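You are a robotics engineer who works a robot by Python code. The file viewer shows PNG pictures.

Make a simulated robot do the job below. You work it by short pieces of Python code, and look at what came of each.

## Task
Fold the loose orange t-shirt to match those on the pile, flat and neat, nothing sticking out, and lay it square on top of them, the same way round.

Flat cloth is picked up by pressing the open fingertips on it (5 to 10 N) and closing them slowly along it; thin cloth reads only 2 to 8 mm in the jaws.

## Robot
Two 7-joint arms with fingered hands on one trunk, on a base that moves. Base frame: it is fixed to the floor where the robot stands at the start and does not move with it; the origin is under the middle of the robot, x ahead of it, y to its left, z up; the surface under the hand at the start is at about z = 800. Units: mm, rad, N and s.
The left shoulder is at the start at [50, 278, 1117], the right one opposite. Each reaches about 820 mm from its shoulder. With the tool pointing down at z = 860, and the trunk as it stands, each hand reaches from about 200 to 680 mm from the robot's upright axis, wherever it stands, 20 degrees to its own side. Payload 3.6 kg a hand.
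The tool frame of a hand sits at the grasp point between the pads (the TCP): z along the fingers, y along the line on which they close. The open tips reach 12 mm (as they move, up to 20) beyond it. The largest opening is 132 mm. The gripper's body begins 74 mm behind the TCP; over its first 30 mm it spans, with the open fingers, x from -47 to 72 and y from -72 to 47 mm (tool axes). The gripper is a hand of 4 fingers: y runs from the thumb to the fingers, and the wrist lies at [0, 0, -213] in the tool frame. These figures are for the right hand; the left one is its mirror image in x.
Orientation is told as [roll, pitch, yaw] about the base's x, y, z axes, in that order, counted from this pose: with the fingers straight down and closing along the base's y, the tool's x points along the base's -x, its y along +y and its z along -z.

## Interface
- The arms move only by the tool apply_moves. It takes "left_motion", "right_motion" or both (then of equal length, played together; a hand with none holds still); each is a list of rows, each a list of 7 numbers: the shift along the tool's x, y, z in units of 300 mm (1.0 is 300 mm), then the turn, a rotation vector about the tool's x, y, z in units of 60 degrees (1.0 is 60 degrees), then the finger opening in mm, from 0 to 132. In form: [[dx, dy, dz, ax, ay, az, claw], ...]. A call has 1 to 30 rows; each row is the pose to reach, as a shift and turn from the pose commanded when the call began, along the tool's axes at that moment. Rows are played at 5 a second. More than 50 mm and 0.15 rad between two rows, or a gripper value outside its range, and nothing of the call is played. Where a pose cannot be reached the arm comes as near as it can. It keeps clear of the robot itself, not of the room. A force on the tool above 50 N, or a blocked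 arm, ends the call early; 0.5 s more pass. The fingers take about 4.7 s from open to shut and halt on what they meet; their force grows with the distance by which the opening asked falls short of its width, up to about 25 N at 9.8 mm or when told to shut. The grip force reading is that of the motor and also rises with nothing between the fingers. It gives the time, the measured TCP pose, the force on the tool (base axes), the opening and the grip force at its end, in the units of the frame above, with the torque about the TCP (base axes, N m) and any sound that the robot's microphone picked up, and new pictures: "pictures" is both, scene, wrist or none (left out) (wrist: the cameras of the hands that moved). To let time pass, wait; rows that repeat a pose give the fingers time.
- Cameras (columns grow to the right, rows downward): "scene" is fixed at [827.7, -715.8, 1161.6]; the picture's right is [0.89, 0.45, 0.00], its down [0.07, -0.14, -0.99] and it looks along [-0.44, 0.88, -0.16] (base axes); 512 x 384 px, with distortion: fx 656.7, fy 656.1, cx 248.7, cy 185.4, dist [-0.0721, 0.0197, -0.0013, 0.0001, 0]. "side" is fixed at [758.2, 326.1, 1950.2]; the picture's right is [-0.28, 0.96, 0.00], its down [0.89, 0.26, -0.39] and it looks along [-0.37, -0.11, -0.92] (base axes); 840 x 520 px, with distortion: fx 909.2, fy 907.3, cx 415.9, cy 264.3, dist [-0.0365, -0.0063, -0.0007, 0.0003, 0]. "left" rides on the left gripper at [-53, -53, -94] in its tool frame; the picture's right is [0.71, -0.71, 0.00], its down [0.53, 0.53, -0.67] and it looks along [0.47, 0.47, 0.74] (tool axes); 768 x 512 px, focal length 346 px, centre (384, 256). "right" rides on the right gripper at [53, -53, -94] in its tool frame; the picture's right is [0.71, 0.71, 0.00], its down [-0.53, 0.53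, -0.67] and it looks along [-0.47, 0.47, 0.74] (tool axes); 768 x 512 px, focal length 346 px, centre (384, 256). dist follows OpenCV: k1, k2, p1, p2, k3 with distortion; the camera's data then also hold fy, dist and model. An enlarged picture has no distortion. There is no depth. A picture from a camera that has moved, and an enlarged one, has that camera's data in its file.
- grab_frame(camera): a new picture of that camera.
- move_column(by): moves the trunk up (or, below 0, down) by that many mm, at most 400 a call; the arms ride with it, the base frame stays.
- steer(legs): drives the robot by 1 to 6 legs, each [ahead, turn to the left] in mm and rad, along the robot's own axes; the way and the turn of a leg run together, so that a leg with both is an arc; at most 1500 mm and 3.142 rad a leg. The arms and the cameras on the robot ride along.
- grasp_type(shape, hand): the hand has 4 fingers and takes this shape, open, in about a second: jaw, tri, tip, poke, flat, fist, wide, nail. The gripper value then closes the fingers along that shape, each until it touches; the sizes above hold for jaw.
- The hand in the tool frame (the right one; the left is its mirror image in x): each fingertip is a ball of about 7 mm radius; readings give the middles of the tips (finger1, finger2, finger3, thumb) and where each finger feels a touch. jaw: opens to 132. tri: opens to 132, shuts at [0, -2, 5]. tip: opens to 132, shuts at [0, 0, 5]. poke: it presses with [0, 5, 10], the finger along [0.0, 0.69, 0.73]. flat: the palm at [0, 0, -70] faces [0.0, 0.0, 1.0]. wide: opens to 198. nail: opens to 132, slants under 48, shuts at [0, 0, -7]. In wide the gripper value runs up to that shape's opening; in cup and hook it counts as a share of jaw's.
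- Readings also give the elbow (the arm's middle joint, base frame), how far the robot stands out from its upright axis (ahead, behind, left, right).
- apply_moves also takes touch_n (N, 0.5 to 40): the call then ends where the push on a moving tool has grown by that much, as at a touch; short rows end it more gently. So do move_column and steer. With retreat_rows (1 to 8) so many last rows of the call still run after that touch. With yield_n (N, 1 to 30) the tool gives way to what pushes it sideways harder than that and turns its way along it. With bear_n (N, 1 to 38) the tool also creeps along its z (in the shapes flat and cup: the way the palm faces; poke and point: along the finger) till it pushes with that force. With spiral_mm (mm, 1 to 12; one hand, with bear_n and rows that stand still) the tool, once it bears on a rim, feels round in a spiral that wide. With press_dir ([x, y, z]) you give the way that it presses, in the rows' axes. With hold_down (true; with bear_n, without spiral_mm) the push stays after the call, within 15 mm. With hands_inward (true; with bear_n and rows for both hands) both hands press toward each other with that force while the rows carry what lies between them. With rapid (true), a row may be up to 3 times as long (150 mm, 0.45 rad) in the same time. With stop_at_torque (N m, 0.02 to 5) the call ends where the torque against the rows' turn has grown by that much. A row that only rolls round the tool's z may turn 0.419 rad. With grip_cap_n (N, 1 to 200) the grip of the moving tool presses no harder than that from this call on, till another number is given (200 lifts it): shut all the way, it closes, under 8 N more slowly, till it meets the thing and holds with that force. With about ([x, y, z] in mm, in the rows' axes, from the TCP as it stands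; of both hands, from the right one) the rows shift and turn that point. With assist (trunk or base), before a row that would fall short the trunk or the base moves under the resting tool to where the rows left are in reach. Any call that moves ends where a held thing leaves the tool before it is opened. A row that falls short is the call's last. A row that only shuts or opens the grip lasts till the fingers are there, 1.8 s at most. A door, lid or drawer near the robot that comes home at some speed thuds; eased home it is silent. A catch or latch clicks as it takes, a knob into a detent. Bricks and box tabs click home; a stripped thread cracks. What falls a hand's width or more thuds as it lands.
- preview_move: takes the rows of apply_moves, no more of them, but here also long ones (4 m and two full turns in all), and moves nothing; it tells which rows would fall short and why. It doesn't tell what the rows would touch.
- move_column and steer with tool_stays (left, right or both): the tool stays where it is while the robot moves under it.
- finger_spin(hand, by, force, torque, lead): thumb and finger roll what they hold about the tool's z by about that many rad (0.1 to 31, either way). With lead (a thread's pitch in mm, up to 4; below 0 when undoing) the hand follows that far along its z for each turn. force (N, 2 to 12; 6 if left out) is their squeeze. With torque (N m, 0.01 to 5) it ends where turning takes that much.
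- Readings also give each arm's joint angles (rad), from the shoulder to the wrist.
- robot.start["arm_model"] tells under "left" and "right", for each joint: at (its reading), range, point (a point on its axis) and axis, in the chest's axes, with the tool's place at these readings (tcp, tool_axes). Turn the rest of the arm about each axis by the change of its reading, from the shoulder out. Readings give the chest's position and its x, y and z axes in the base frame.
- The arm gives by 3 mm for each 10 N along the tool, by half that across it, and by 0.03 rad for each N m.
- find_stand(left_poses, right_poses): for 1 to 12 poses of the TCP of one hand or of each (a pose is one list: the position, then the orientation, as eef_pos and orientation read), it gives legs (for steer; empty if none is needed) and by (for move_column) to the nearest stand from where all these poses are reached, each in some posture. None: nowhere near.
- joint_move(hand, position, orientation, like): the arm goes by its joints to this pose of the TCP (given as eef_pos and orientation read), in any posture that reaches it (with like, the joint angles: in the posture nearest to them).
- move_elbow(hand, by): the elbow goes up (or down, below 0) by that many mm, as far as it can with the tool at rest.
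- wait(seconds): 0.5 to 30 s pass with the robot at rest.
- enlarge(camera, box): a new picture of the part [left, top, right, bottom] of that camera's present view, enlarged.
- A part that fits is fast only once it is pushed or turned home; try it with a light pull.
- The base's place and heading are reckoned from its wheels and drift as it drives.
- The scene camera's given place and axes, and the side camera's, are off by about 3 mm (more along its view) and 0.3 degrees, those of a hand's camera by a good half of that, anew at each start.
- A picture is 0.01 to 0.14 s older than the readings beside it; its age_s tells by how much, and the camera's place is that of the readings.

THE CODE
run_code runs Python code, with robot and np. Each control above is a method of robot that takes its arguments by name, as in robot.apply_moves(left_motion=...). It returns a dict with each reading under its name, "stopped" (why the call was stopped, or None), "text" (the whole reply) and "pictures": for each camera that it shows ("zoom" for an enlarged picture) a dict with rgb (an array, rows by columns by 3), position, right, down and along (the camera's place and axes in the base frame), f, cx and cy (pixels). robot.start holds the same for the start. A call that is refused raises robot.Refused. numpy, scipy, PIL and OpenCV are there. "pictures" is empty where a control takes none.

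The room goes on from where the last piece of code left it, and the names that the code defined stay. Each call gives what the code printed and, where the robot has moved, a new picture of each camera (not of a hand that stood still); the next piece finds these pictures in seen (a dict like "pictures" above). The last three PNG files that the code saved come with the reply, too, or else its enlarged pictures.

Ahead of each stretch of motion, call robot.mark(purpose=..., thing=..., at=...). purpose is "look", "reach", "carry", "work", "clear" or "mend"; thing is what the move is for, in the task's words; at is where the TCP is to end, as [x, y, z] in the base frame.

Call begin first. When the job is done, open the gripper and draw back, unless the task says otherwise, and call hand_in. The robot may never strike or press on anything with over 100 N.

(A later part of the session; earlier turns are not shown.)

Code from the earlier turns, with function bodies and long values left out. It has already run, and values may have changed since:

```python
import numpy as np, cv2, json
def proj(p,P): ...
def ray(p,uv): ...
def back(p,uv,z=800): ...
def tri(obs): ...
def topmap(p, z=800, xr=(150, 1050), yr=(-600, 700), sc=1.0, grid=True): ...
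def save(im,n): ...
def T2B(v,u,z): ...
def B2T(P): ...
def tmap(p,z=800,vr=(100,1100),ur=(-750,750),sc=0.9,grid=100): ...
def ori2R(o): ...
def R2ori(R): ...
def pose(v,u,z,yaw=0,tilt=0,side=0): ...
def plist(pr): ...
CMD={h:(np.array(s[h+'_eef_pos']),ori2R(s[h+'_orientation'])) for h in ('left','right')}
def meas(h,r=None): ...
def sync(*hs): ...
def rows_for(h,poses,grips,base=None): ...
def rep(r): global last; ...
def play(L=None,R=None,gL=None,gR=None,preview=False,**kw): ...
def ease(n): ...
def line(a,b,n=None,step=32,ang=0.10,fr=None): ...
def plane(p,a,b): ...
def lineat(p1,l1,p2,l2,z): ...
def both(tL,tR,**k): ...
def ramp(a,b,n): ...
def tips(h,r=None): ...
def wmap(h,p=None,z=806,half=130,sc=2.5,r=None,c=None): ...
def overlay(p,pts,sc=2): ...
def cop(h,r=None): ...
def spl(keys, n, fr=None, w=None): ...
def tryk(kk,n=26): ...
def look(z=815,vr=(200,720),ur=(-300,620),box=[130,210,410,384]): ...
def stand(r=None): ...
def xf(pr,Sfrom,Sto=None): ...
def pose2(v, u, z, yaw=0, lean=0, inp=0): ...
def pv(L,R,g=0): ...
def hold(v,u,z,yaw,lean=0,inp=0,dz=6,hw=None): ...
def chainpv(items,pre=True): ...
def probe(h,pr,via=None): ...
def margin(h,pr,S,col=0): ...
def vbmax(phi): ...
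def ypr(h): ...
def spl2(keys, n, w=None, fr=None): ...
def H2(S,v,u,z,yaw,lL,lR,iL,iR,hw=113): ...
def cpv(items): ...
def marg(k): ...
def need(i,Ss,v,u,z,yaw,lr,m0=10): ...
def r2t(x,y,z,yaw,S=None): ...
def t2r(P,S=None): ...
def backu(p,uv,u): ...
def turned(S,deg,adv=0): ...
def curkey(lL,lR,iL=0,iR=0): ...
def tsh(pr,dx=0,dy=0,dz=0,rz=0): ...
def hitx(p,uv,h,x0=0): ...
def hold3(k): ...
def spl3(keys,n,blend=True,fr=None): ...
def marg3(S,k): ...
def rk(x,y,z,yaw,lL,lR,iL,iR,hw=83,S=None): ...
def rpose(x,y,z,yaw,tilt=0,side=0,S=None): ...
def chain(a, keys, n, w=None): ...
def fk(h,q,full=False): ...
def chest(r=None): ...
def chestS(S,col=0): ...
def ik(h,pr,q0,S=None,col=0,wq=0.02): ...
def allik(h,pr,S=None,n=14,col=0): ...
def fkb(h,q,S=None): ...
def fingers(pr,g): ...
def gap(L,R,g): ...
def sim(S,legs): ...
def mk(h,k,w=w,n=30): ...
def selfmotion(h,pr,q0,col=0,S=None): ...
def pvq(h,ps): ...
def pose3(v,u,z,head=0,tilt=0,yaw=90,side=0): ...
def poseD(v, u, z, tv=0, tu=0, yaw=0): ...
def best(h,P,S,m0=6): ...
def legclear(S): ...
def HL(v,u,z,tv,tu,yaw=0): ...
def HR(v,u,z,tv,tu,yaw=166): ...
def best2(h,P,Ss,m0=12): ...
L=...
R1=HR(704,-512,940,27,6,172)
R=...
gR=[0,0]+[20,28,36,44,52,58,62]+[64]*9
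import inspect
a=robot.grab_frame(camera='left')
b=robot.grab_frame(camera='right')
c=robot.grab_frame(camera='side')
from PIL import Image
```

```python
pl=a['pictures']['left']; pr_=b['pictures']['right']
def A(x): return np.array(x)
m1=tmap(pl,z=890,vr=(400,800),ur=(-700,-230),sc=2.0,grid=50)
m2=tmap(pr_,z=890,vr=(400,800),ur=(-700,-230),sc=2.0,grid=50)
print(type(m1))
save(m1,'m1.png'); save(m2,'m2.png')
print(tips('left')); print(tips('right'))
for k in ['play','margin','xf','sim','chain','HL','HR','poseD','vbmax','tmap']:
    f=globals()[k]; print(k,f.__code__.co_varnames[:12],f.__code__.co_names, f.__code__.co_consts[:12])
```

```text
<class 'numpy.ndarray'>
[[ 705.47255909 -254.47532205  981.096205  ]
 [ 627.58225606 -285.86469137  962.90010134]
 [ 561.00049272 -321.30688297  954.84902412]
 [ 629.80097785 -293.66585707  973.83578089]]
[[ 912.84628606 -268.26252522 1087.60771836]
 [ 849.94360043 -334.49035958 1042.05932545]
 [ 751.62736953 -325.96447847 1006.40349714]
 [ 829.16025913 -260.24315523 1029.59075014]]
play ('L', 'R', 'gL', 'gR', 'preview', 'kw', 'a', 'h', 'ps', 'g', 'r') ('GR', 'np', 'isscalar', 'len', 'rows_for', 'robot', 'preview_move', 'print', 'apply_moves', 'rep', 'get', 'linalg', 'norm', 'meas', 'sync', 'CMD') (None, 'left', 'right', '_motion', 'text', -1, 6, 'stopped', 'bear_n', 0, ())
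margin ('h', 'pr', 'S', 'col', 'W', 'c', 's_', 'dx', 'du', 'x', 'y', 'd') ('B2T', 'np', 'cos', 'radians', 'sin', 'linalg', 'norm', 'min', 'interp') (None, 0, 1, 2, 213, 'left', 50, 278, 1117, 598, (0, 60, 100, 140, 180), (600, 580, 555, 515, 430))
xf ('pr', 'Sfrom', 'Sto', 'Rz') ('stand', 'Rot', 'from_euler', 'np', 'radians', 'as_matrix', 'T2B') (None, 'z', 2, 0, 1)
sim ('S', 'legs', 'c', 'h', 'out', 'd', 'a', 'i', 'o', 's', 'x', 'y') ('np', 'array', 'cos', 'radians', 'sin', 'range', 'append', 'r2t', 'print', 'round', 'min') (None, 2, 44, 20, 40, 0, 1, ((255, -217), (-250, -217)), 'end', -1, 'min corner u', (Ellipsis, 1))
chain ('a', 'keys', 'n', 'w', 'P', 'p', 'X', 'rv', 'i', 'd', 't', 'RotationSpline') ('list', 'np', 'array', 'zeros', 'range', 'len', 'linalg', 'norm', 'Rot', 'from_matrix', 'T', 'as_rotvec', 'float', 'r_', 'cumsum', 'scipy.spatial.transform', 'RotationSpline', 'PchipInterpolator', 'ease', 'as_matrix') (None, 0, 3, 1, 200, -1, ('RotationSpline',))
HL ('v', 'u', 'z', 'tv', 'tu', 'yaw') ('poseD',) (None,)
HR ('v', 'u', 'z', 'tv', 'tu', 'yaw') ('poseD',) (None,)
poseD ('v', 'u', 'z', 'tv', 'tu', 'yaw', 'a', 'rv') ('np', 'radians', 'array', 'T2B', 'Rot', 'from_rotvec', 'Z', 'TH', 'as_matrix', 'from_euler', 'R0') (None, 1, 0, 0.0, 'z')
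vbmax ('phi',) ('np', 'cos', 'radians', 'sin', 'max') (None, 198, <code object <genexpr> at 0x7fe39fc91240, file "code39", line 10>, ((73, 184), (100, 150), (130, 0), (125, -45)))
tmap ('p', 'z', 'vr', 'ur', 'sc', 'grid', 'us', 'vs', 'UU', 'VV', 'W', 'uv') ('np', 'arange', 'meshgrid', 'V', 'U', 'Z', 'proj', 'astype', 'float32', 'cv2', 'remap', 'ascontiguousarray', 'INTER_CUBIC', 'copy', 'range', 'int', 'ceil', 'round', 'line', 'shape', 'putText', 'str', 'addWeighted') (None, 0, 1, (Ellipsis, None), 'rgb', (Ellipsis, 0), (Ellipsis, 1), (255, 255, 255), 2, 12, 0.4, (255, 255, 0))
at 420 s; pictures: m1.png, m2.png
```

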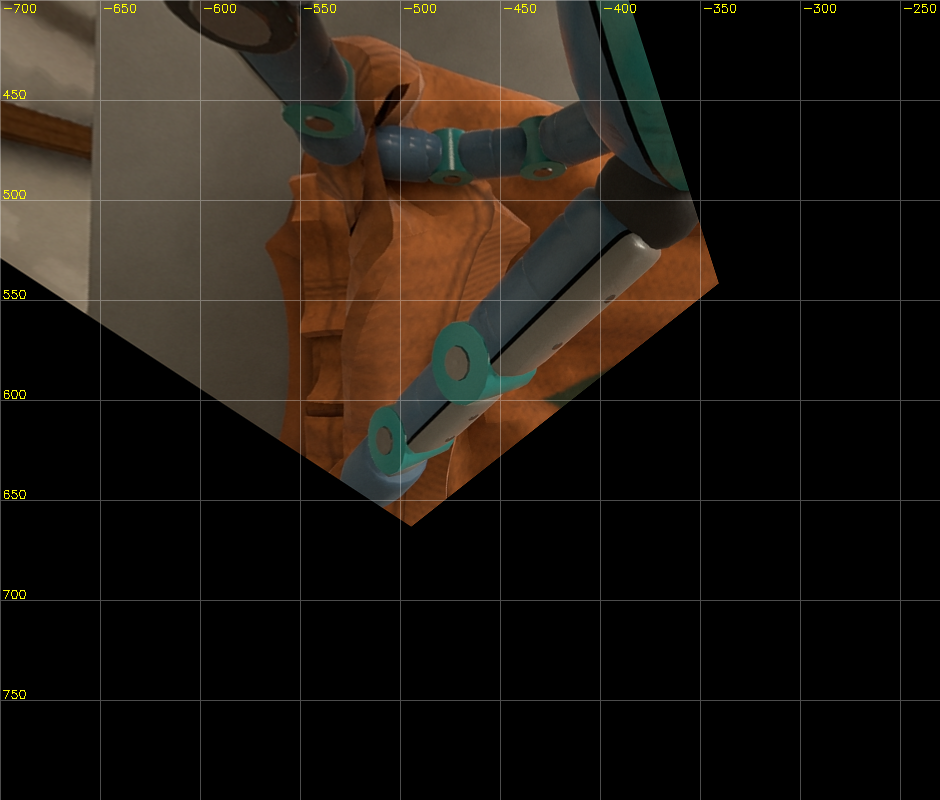

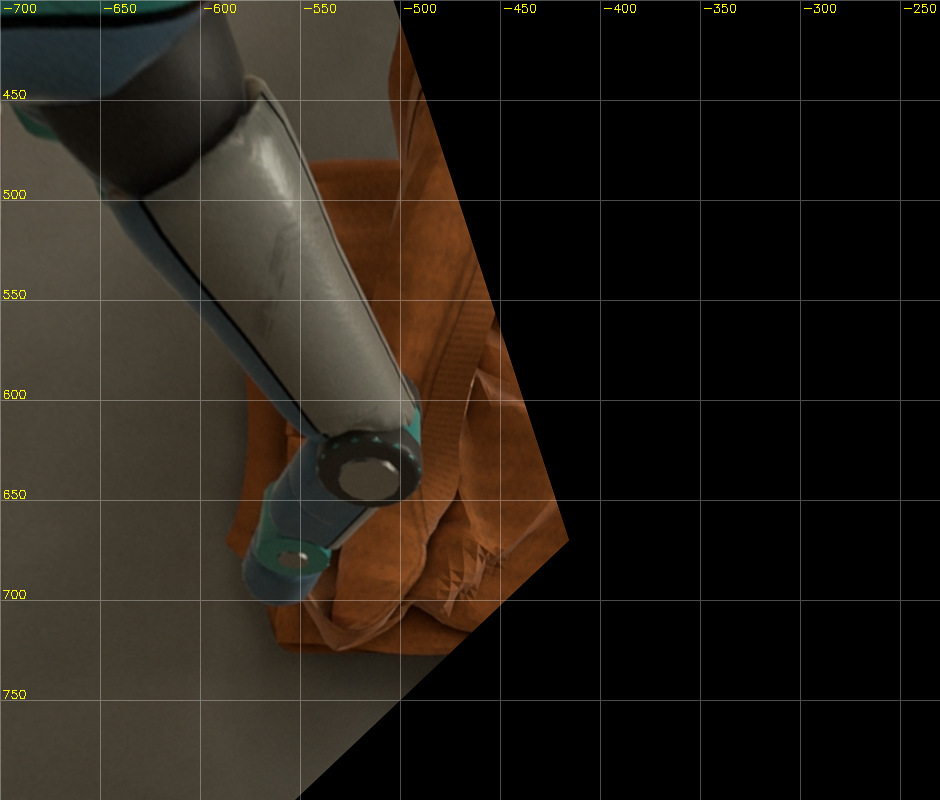

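```python
S=stand()
print('now',margin('left',CMD['left'],S))
for z in (950,940,930):
  for tu in (50,55,60,65,70):
    print(z,tu,[ (u,round(float(margin('left',HL(494,u,z,10,tu),S)))) for u in (-475,-485,-495,-505)])
for S2 in [(58,-82,-16),(62,-82,-5),(66,-84,0),(60,-82,8),(52,-82,15)]:
    print(S2,round(vbmax(S2[2])),[(v,u,round(float(margin('right',HR(v,u,895,0,0),S2)))) for v,u in ((596,-440),(596,-620),(660,-620),(720,-600),(480,-600))])
print(B2T(tips('left')[0]),B2T(tips('left')[1]),B2T(tips('left')[2]),B2T(tips('left')[3]))
```

```text
now -7.104840135643258
950 50 [(-475, -16), (-485, -34), (-495, -53), (-505, -71)]
950 55 [(-475, 3), (-485, -15), (-495, -33), (-505, -52)]
950 60 [(-475, 16), (-485, 1), (-495, -17), (-505, -35)]
950 65 [(-475, 25), (-485, 11), (-495, -4), (-505, -22)]
950 70 [(-475, 32), (-485, 18), (-495, 4), (-505, -12)]
940 50 [(-475, -17), (-485, -35), (-495, -53), (-505, -72)]
940 55 [(-475, 2), (-485, -16), (-495, -34), (-505, -53)]
940 60 [(-475, 14), (-485, 0), (-495, -18), (-505, -37)]
940 65 [(-475, 24), (-485, 9), (-495, -5), (-505, -24)]
940 70 [(-475, 30), (-485, 16), (-495, 2), (-505, -14)]
930 50 [(-475, -18), (-485, -36), (-495, -54), (-505, -73)]
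930 55 [(-475, 1), (-485, -17), (-495, -35), (-505, -54)]
930 60 [(-475, 13), (-485, -2), (-495, -20), (-505, -38)]
930 65 [(-475, 22), (-485, 8), (-495, -7), (-505, -25)]
930 70 [(-475, 28), (-485, 14), (-495, 0), (-505, -16)]
(58, -82, -16) 61 [(596, -440, 26), (596, -620, -24), (660, -620, -83), (720, -600, -132), (480, -600, 89)]
(62, -82, -5) 68 [(596, -440, 84), (596, -620, 28), (660, -620, -29), (720, -600, -77), (480, -600, 140)]
(66, -84, 0) 68 [(596, -440, 112), (596, -620, 53), (660, -620, -4), (720, -600, -51), (480, -600, 163)]
(60, -82, 8) 68 [(596, -440, 141), (596, -620, 75), (660, -620, 19), (720, -600, -26), (480, -600, 183)]
(52, -82, 15) 66 [(596, -440, 162), (596, -620, 89), (660, -620, 34), (720, -600, -9), (480, -600, 193)]
[ 580.06209701 -475.37057625  981.096205  ] [ 496.16147885 -478.95918073  962.90010134] [ 421.5678995  -490.14301177  954.84902412] [ 495.64885544 -487.05350775  973.83578089]
at 420 s; pictures: none, as the robot has not moved
```

```python
a0=CMD['left']
p1=HL(494,-479,943,10,55)
down=line(a0,p1,n=3)+[p1,p1]
gd=[0,0,8,26,44]
up=chain(p1,[HL(493,-468,975,10,55),HL(485,-430,1040,10,46),HL(470,-370,1090,10,35)],9)
print(pv(down+up,None,44))
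robot.mark(purpose='work',thing='orange t-shirt',at=[float(x) for x in p1[0]])
r=play(L=down,gL=gd)
r=play(L=[p1],gL=[48],pictures='wrist')
save(r['pictures']['left']['rgb'],'l.png')
```

```text
every row is in reach
True
t 422.1 stopped None
  left vuz [ 494.4 -479.1  943.2] ori_t [-55.5  -8.6   4.5] F [ 1.7 -1.1 -1.7] w 43.5 gf 0.1 q [ 1.58  0.02 -1.28  1.   -1.95  0.56  0.13] elb [ 429.  -18. 1083.]
  right vuz [ 689.8 -559.8 1040.1] ori_t [   9.7   26.  -179.7] F [-0.3  0.4 -0.1] w 63.2 gf 0.0 q [ 1.79  0.52 -1.61  0.32 -1.34  1.22 -1.64] elb [ 317. -462. 1186.]
   left joints allow a turn about the tool's z of: [3.142, -2.094] | robot x, y, heading: [82.1, -57.7, 0.062]
t 422.7 stopped None
  left vuz [ 494.4 -479.2  943.2] ori_t [-55.5  -8.6   4.5] F [ 1.7 -1.1 -1.8] w 47.3 gf 0.0 q [ 1.58  0.02 -1.28  1.   -1.95  0.56  0.13] elb [ 429.  -18. 1083.]
  right vuz [ 689.8 -559.8 1040.1] ori_t [   9.7   26.  -179.7] F [-0.1  0.3 -0.2] w 63.2 gf 0.1 q [ 1.79  0.52 -1.61  0.32 -1.34  1.22 -1.64] elb [ 317. -462. 1186.]
   left joints allow a turn about the tool's z of: [3.142, -2.094] | robot x, y, heading: [82.1, -57.7, 0.062]
at 423 s; pictures: scene, left, side, l.png
```

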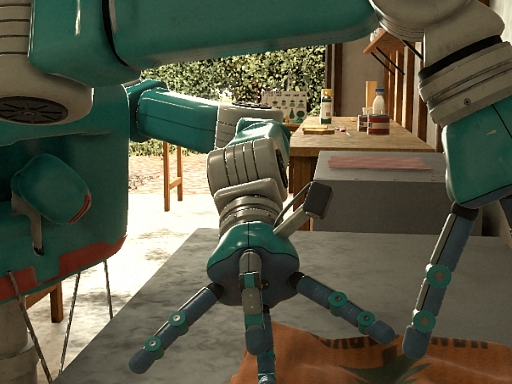

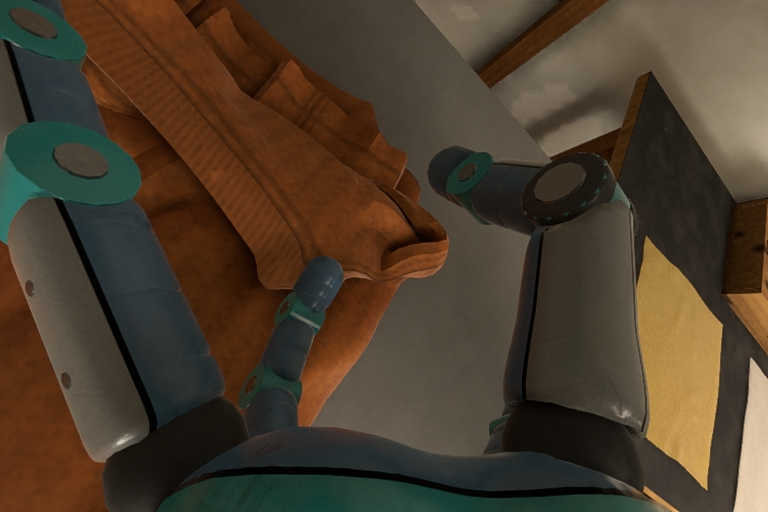

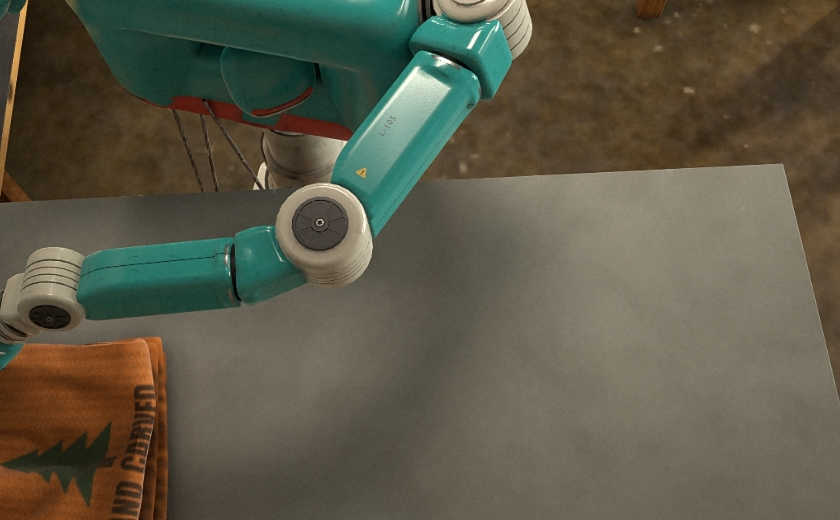

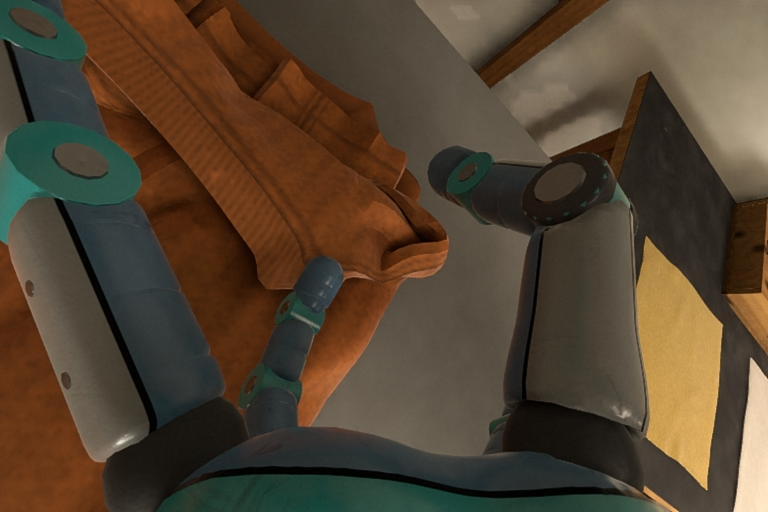

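```python
PL0=seen['left']
robot.mark(purpose='clear',thing='orange t-shirt',at=[float(x) for x in up[-1][0]])
r=play(L=up,gL=48,pictures='wrist')
PL1=r['pictures']['left']
PR1=robot.grab_frame(camera='right')['pictures']['right']
save(tmap(PL1,z=890,vr=(400,800),ur=(-700,-230),sc=2.0,grid=50),'m1.png')
save(tmap(PR1,z=890,vr=(400,800),ur=(-700,-230),sc=2.0,grid=50),'m2.png')
save(PR1['rgb'],'r.png')
```

```text
t 424.9 stopped None
  left vuz [ 469.6 -369.7 1090.6] ori_t [-35.5  -9.3   3. ] F [ 1.1 -0.9 -1.8] w 47.6 gf 0.1 q [ 1.88  0.32 -1.14  1.34 -1.63  1.17  0.2 ] elb [ 452.   36. 1208.]
  right vuz [ 689.8 -559.6 1040. ] ori_t [   9.7   26.  -179.7] F [-0.2  0.1 -0.4] w 63.2 gf 0.1 q [ 1.79  0.52 -1.61  0.32 -1.34  1.22 -1.64] elb [ 317. -462. 1186.]
   left joints allow a turn about the tool's z of: [3.142, -2.793] | robot x, y, heading: [82.1, -57.7, 0.062]
at 425 s; pictures: scene, left, side, m1.png, m2.png, r.png
```

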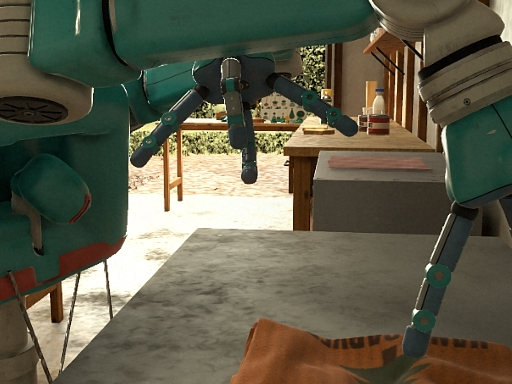

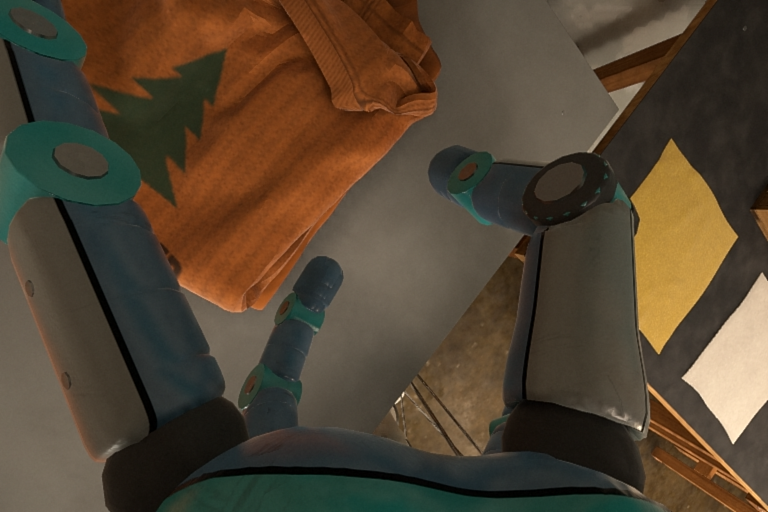

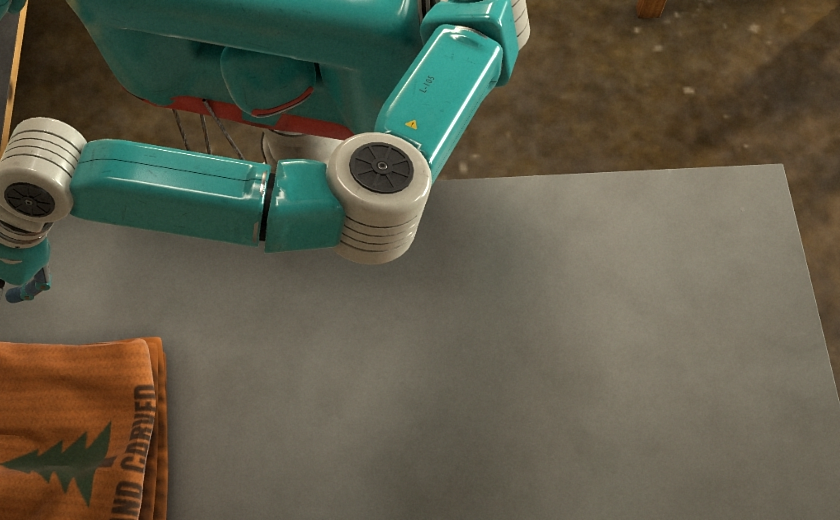

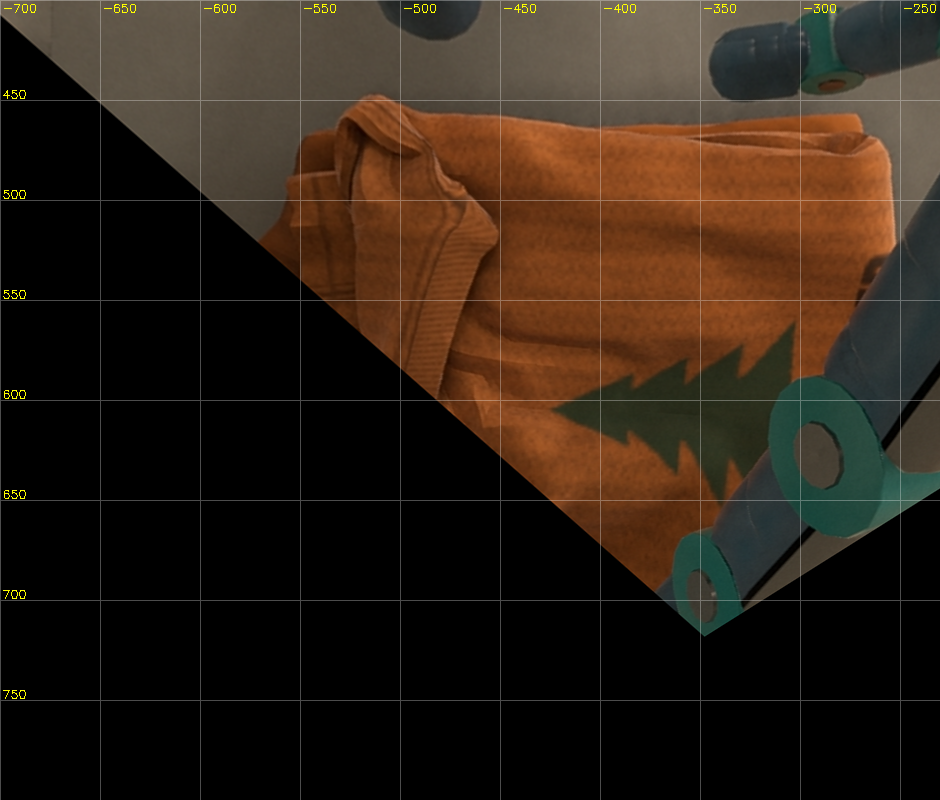

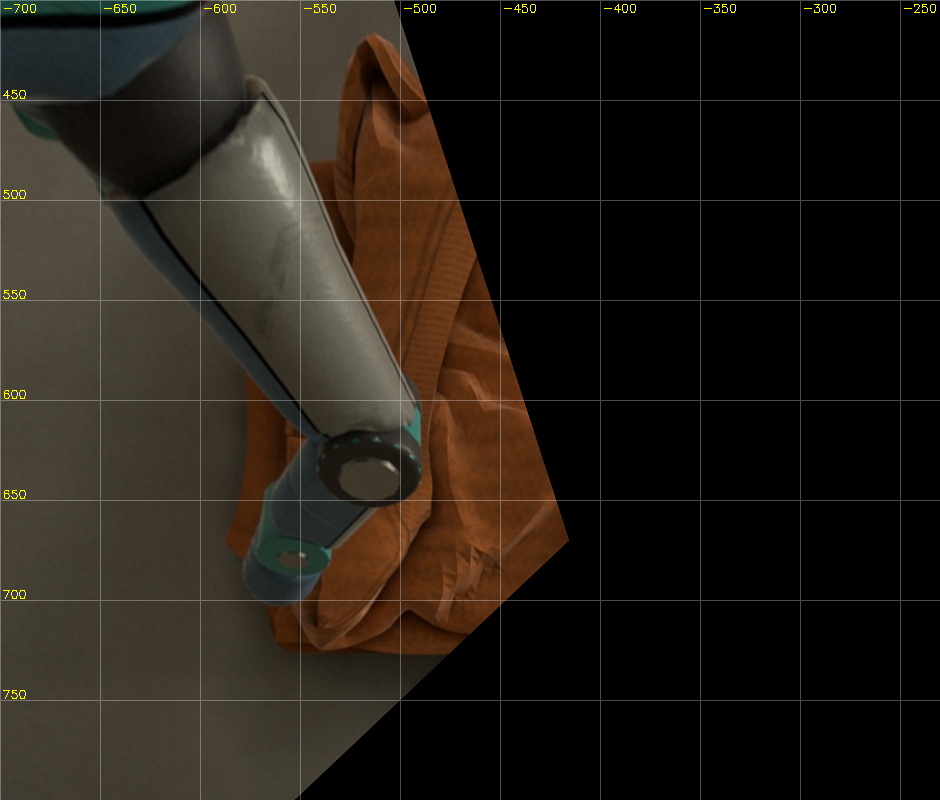

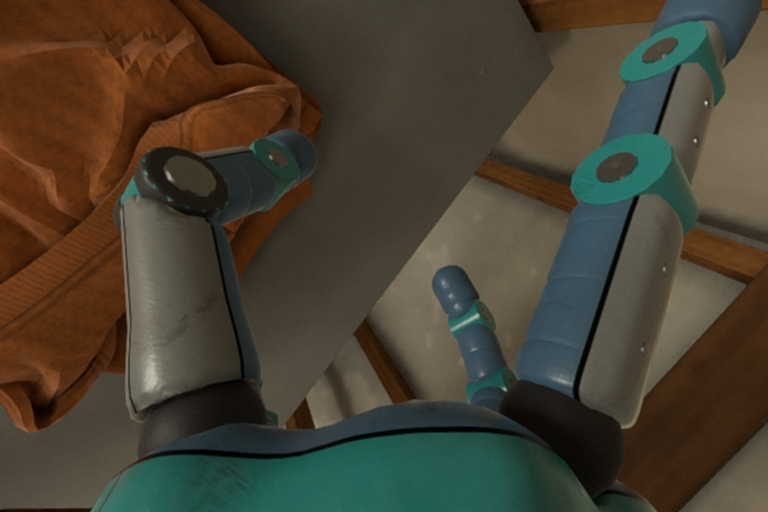

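```python
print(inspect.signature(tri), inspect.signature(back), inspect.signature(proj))
def ray(p,uv):
    d=np.array(p['along'])+(uv[0]-p['cx'])/p['f']*np.array(p['right'])+(uv[1]-p['cy'])/p['f']*np.array(p['down'])
    return np.array(p['position'],float), d/np.linalg.norm(d)
def tri2(obs):
    Aa=np.zeros((3,3)); bb=np.zeros(3); rs=[]
    for p,uv in obs:
        o,d=ray(p,uv); M=np.eye(3)-np.outer(d,d); Aa+=M; bb+=M@o; rs.append((o,M))
    X=np.linalg.solve(Aa,bb)
    return B2T(X).round(1),[round(float(np.linalg.norm(M@(X-o))),1) for o,M in rs]
for n,p in (('PL0',PL0),('PL1',PL1),('PR1',PR1)): print(n,B2T(np.array(p['position'])).round())
print('corner',tri2([(PL0,(443,268)),(PL1,(435,108)),(PR1,(28,431))]))
print('collar tip',tri2([(PL0,(266,288)),(PL1,(336,108))]))
print('hem corner',tri2([(PL0,(405,152)),(PL1,(431,42))]))
print('hem pt',tri2([(PL0,(291,59)),(PL1,(385,0))]))
import cv2
z1=robot.enlarge(camera='left',box=[240,0,480,160])['pictures']['zoom']
z2=robot.enlarge(camera='right',box=[0,0,340,240])['pictures']['zoom']
def br(im,g=0.7): return (255*(im/255.)**g).astype(np.uint8)
save(br(z1['rgb']),'z1.png'); save(br(z2['rgb']),'z2.png')
```

```text
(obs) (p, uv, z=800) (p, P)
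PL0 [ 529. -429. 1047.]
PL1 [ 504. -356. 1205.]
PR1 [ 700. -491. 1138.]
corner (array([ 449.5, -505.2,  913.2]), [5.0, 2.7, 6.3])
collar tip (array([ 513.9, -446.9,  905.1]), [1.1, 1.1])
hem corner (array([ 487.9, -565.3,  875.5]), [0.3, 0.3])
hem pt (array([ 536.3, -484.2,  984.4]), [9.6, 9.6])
at 425 s; pictures: z1.png, z2.png
```

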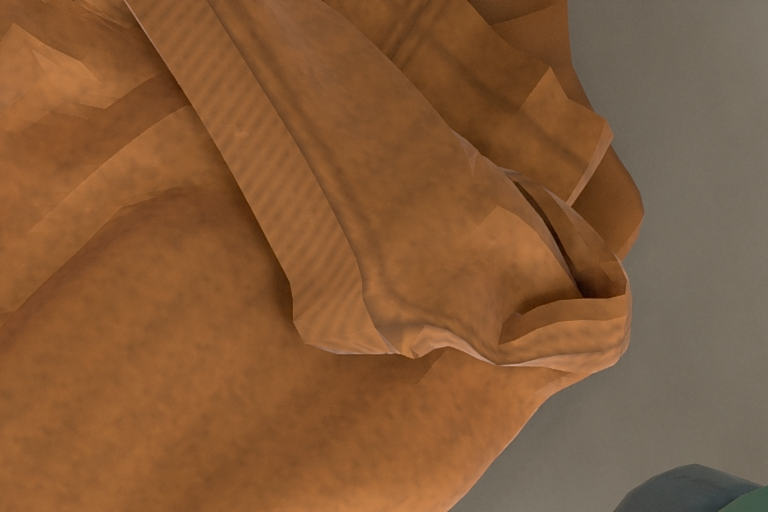

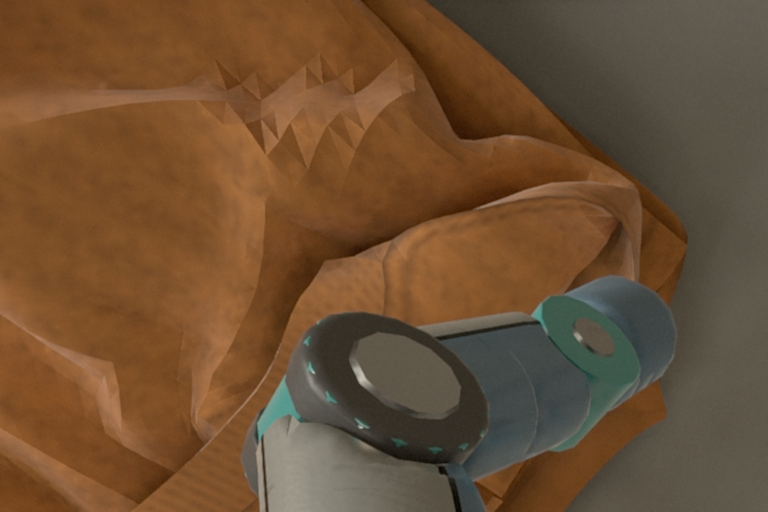

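```python
ps=seen['side'] if 'side' in seen else None
robot.mark(purpose='reach',thing='orange t-shirt',at=[float(x) for x in CMD['right'][0]])
r=robot.steer(legs=[[0,float(np.radians(23))]],tool_stays='right')
rep(r); sync('left','right'); print(stand())
```

```text
t 429.3 stopped None
  left vuz [ 544.7 -191.8 1090.5] ori_t [-35.5  -9.4  25.5] F [ 1.4 -0.2 -0.9] w 47.6 gf 0.0 q [ 1.86  0.39 -1.14  1.43 -1.63  1.17  0.21] elb [ 378.  178. 1207.]
  right vuz [ 680.8 -567.3 1040.8] ori_t [ 10.1  26.3 179.7] F [-0.4  0.4 -0.3] w 63.2 gf 0.0 q [ 1.86  1.48 -1.79  1.44 -1.55  1.17 -1.07] elb [ 308. -609. 1235.]
   robot x, y, heading: [88.6, -79.2, 0.452]
[  57.08053286 -104.23249382    6.39769234]
at 429 s; pictures: scene, right, left, side
```

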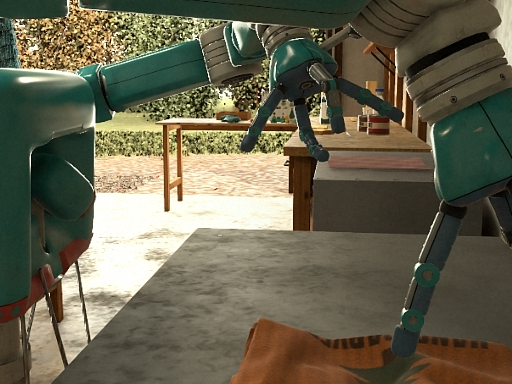

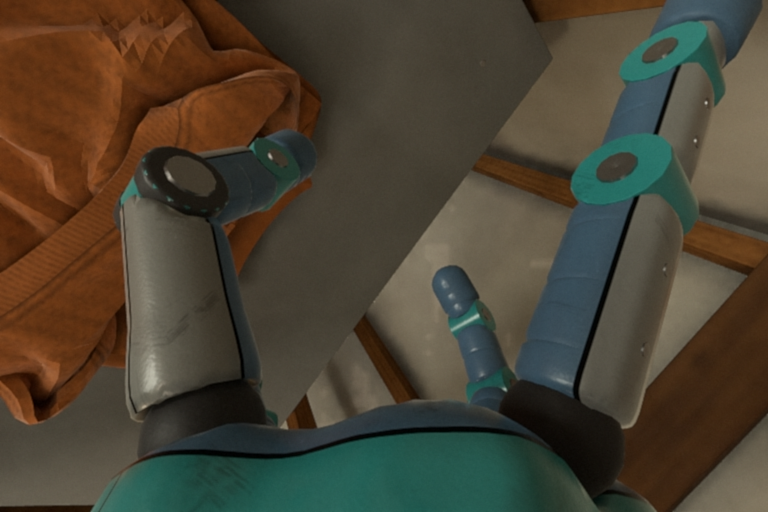

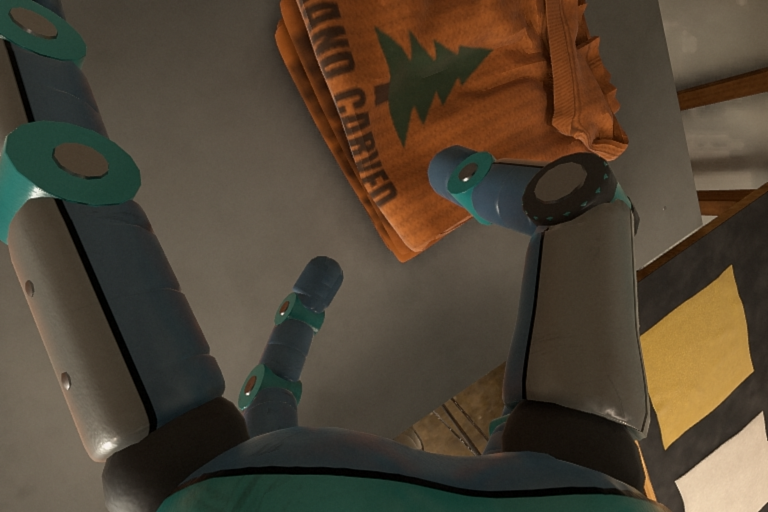

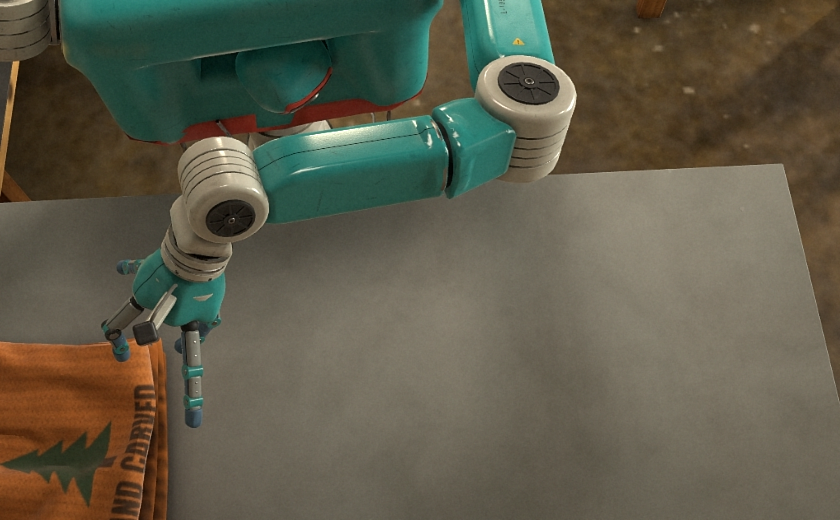

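```python
PL2=seen['left']; PR2=seen['right']; PS=seen['side']
print('tree tip',tri2([(PL1,(225.5,49)),(PL2,(492,49))]))
print('tree near low',tri2([(PL1,(175,207)),(PL2,(404,147))]))
print('tree near 2',tri2([(PL1,(187,171)),(PL2,(426,120))]))
print('collar tip',tri2([(PL0,(266,288)),(PL1,(336,108)),(PL2,(558,132))]))
z1=robot.enlarge(camera='left',box=[420,0,660,160])['pictures']['zoom']
save(br(z1['rgb']),'z1.png')
save(tmap(PL2,z=890,vr=(400,800),ur=(-700,-230),sc=2.0,grid=50),'m1.png')
```

```text
tree tip (array([ 608.9, -427.5,  873. ]), [1.3, 1.3])
tree near low (array([ 563.6, -298.7,  870.6]), [1.1, 1.1])
tree near 2 (array([ 575.2, -329.7,  873. ]), [0.6, 0.6])
collar tip (array([ 510.9, -446.9,  901.2]), [2.1, 4.0, 5.9])
at 429 s; pictures: z1.png, m1.png
```

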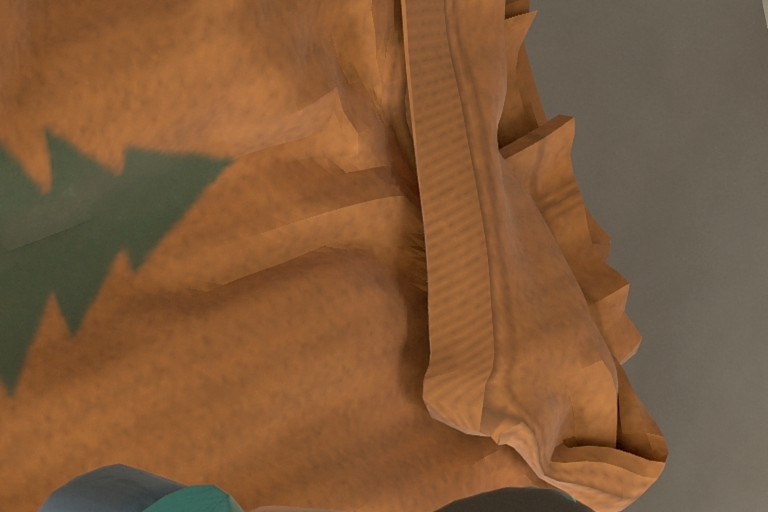

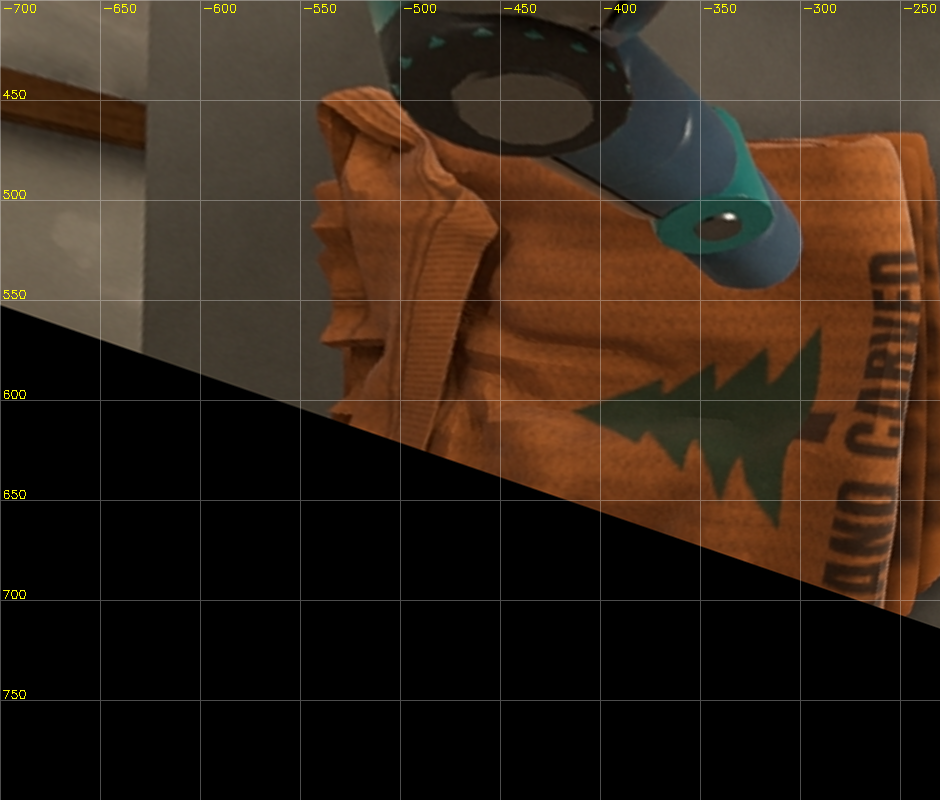

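```python
Vd=T2B(1,0,0)-T2B(0,0,0); Ud=T2B(0,1,0)-T2B(0,0,0)
def axT(p): 
    R=p[1]; return np.array([[R[:,i]@Vd,R[:,i]@Ud,R[2,i]] for i in range(3)]).round(2)
for y in (166,180,90): print(y,axT(HR(0,0,0,0,22,y)).tolist())
print(axT(CMD['right']).tolist())
print([B2T(t).round() for t in tips('right')])
pre=HR(592,-402,955,0,22,180)
app=chain(CMD['right'],[HR(630,-470,1020,12,12,178),pre],12)
low=HR(592,-415,905,0,22,180)
end=HR(598,-640,905,0,22,180)
print(pv(None,app+line(pre,low,n=3)+line(low,end,n=10),0))
print(gap([CMD['left']]*len(app),app,0))
```

```text
166 [[0.97, -0.22, 0.09], [-0.24, -0.9, 0.36], [0.0, -0.37, -0.93]]
180 [[1.0, -0.0, 0.0], [-0.0, -0.93, 0.37], [0.0, -0.37, -0.93]]
90 [[-0.0, -0.93, 0.37], [-1.0, 0.0, -0.0], [0.0, -0.37, -0.93]]
[[0.9, -0.01, 0.44], [-0.08, -0.98, 0.16], [0.44, -0.18, -0.88]]
[array([ 762., -566., 1089.]), array([ 680., -606., 1043.]), array([ 591., -564., 1006.]), array([ 686., -530., 1030.])]
every row is in reach
True
Traceback (most recent call last):
  File "code149", line 13, in <module>
    print(gap([CMD['left']]*len(app),app,0))
          ~~~^^^^^^^^^^^^^^^^^^^^^^^^^^^^^^
  File "code83", line 8, in gap
    return [int(cdist(fingers(a,gg),fingers(b,gg)).min()) for a,b,gg in zip(L,R,g)]
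                                                                        ~~~^^^^^^^
TypeError: 'int' object is not iterable
at 429 s; pictures: scene, side
```

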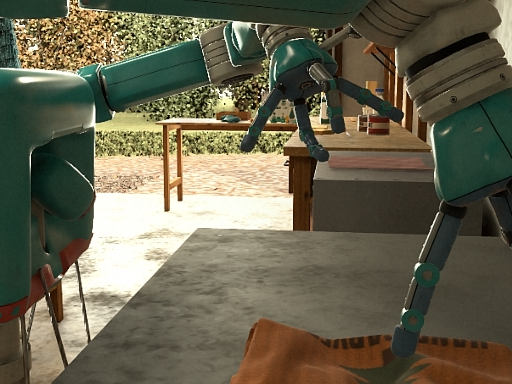

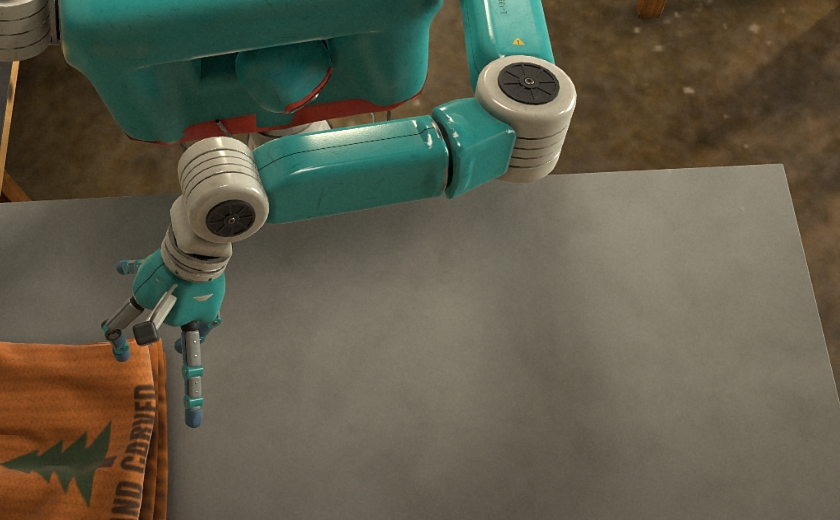

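```python
print(axT(CMD['left']).tolist())
Lrest=HL(480,40,1070,12,18,20)
print(axT(Lrest).tolist())
n=13
Lp=chain(CMD['left'],[Lrest],10); Lp=Lp+[Lp[-1]]*(n-len(Lp))
app=chain(CMD['right'],[HR(630,-470,1020,12,12,178),pre],n)
ok=pv(Lp,app,30)
print(gap(Lp,app,[40]*n))
if ok:
    robot.mark(purpose='reach',thing='collar of the orange t-shirt',at=[float(x) for x in pre[0]])
    r=play(L=Lp,R=app,gL=48,gR=list(ramp(58,0,n)),pictures='wrist')
    print([B2T(t).round() for t in tips('right')])
    PR3=r['pictures']['right']
    save(tmap(PR3,z=895,vr=(400,800),ur=(-700,-230),sc=2.0,grid=50),'m1.png')
```

```text
[[-0.89, -0.42, -0.16], [-0.26, 0.78, -0.57], [0.37, -0.47, -0.8]]
[[-0.93, -0.36, -0.09], [-0.3, 0.88, -0.36], [0.2, -0.31, -0.93]]
every row is in reach
[320, 327, 335, 346, 357, 368, 379, 388, 394, 397, 388, 381, 377]
t 432.4 stopped None
  left vuz [ 480.3   40.2 1070. ] ori_t [-20.9  -5.   20.9] F [ 0.6 -0.  -1.1] w 47.6 gf 0.1 q [ 1.66  0.98 -1.04  1.9  -1.35  1.43  0.01] elb [ 318.  358. 1197.]
  right vuz [ 591.5 -402.1  954.7] ori_t [ 2.190e+01 -1.000e-01 -1.798e+02] F [ 0.   0.1 -0.1] w 0.0 gf 8.4 q [ 1.87  1.08 -1.85  1.6  -1.42  1.55 -0.66] elb [ 391. -517. 1233.]
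   left joints allow a turn about the tool's z of: [2.967, -3.142] | right joints allow a turn about the tool's z of: [3.665, -2.269] | robot x, y, heading: [88.6, -79.1, 0.452]
[array([ 687., -399.,  962.]), array([ 591., -410.,  953.]), array([ 496., -398.,  963.]), array([ 592., -397.,  948.])]
at 432 s; pictures: scene, right, left, side, m1.png
```

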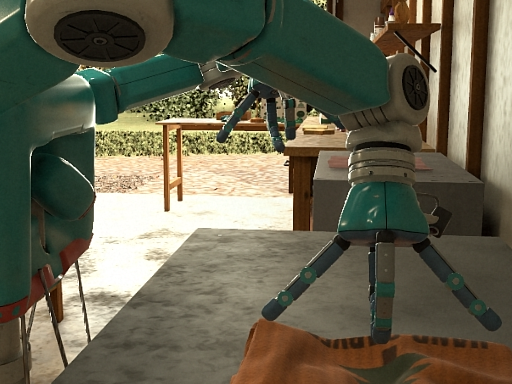

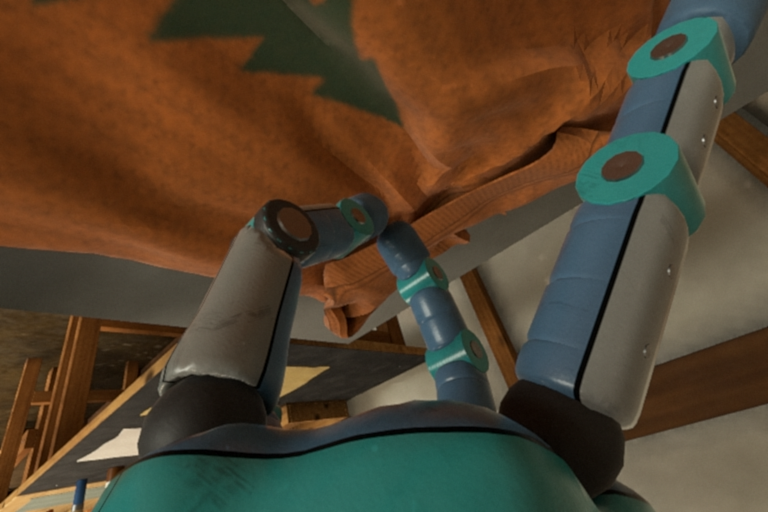

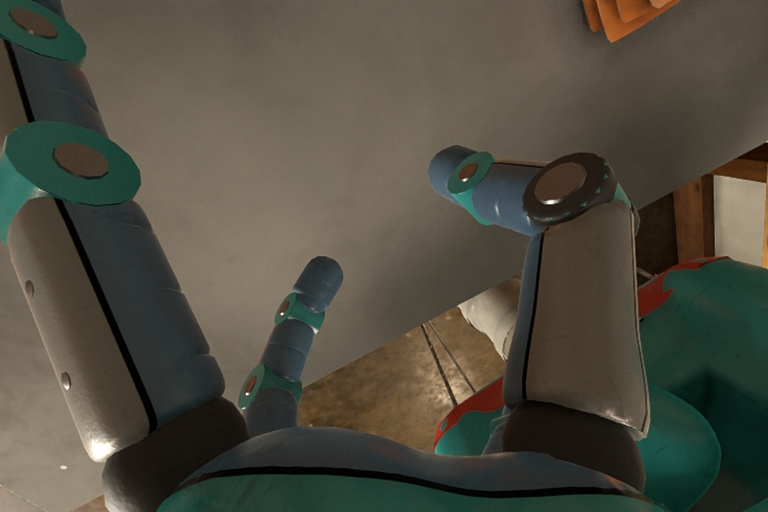

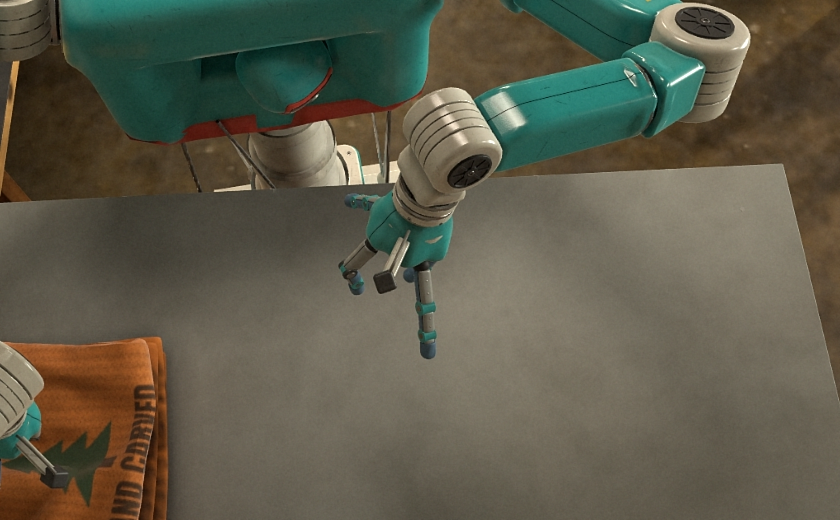

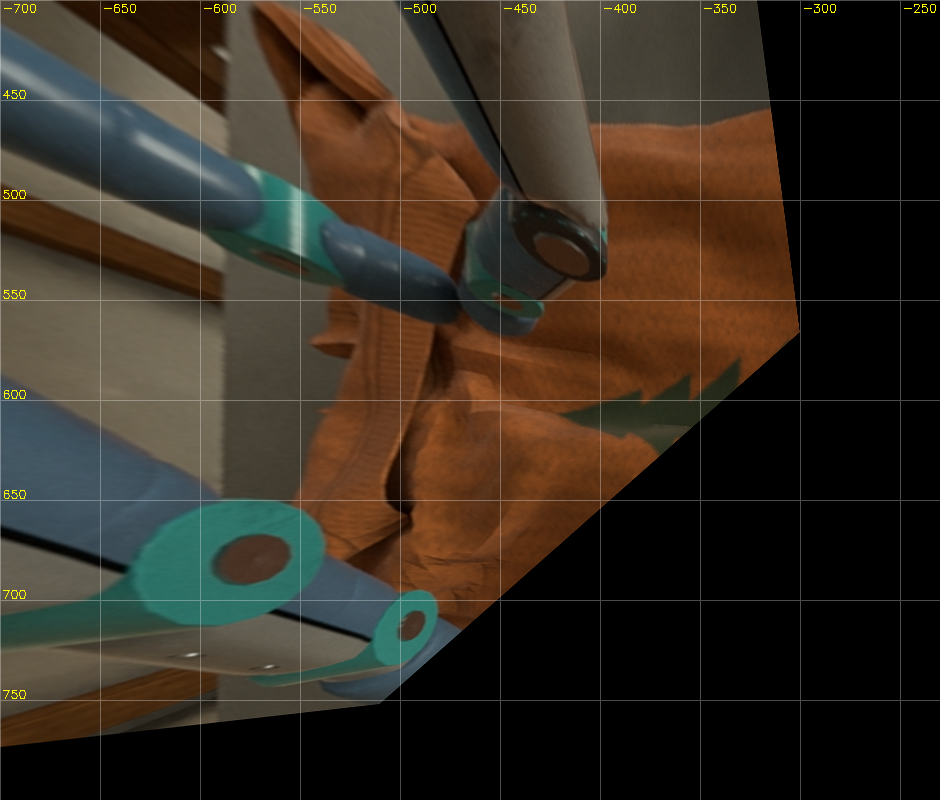

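```python
z1=robot.enlarge(camera='right',box=[300,0,660,240])['pictures']['zoom']
save(br(z1['rgb']),'z1.png')
save(br(cv2.resize(PR2['rgb'][0:240,0:360],None,fx=2.13,fy=2.13,interpolation=cv2.INTER_CUBIC)),'z2.png')
print('far collar tip',tri2([(PR2,(150,118)),(PR3,(563,130))]))
print('jag',tri2([(PR2,(150,35)),(PR3,(607,58))]))
print('wrinkle',tri2([(PR2,(48,160)),(PR3,(447,168))]))
print('tree tip',tri2([(PL1,(225.5,49)),(PL2,(492,49)),(PR3,(401,126))]))
print('near corner',tri2([(PR2,(28,422)),(PR3,(345,338))]))
```

```text
far collar tip (array([ 656.4, -490.9,  901.5]), [3.4, 3.4])
jag (array([ 689.4, -474.8,  893.9]), [0.3, 0.3])
wrinkle (array([ 605. , -462.8,  895.3]), [0.1, 0.1])
tree tip (array([ 605.8, -424. ,  884.9]), [1.5, 5.3, 4.1])
near corner (array([ 456.6, -512.3,  924.3]), [0.3, 0.3])
at 432 s; pictures: z1.png, z2.png
```

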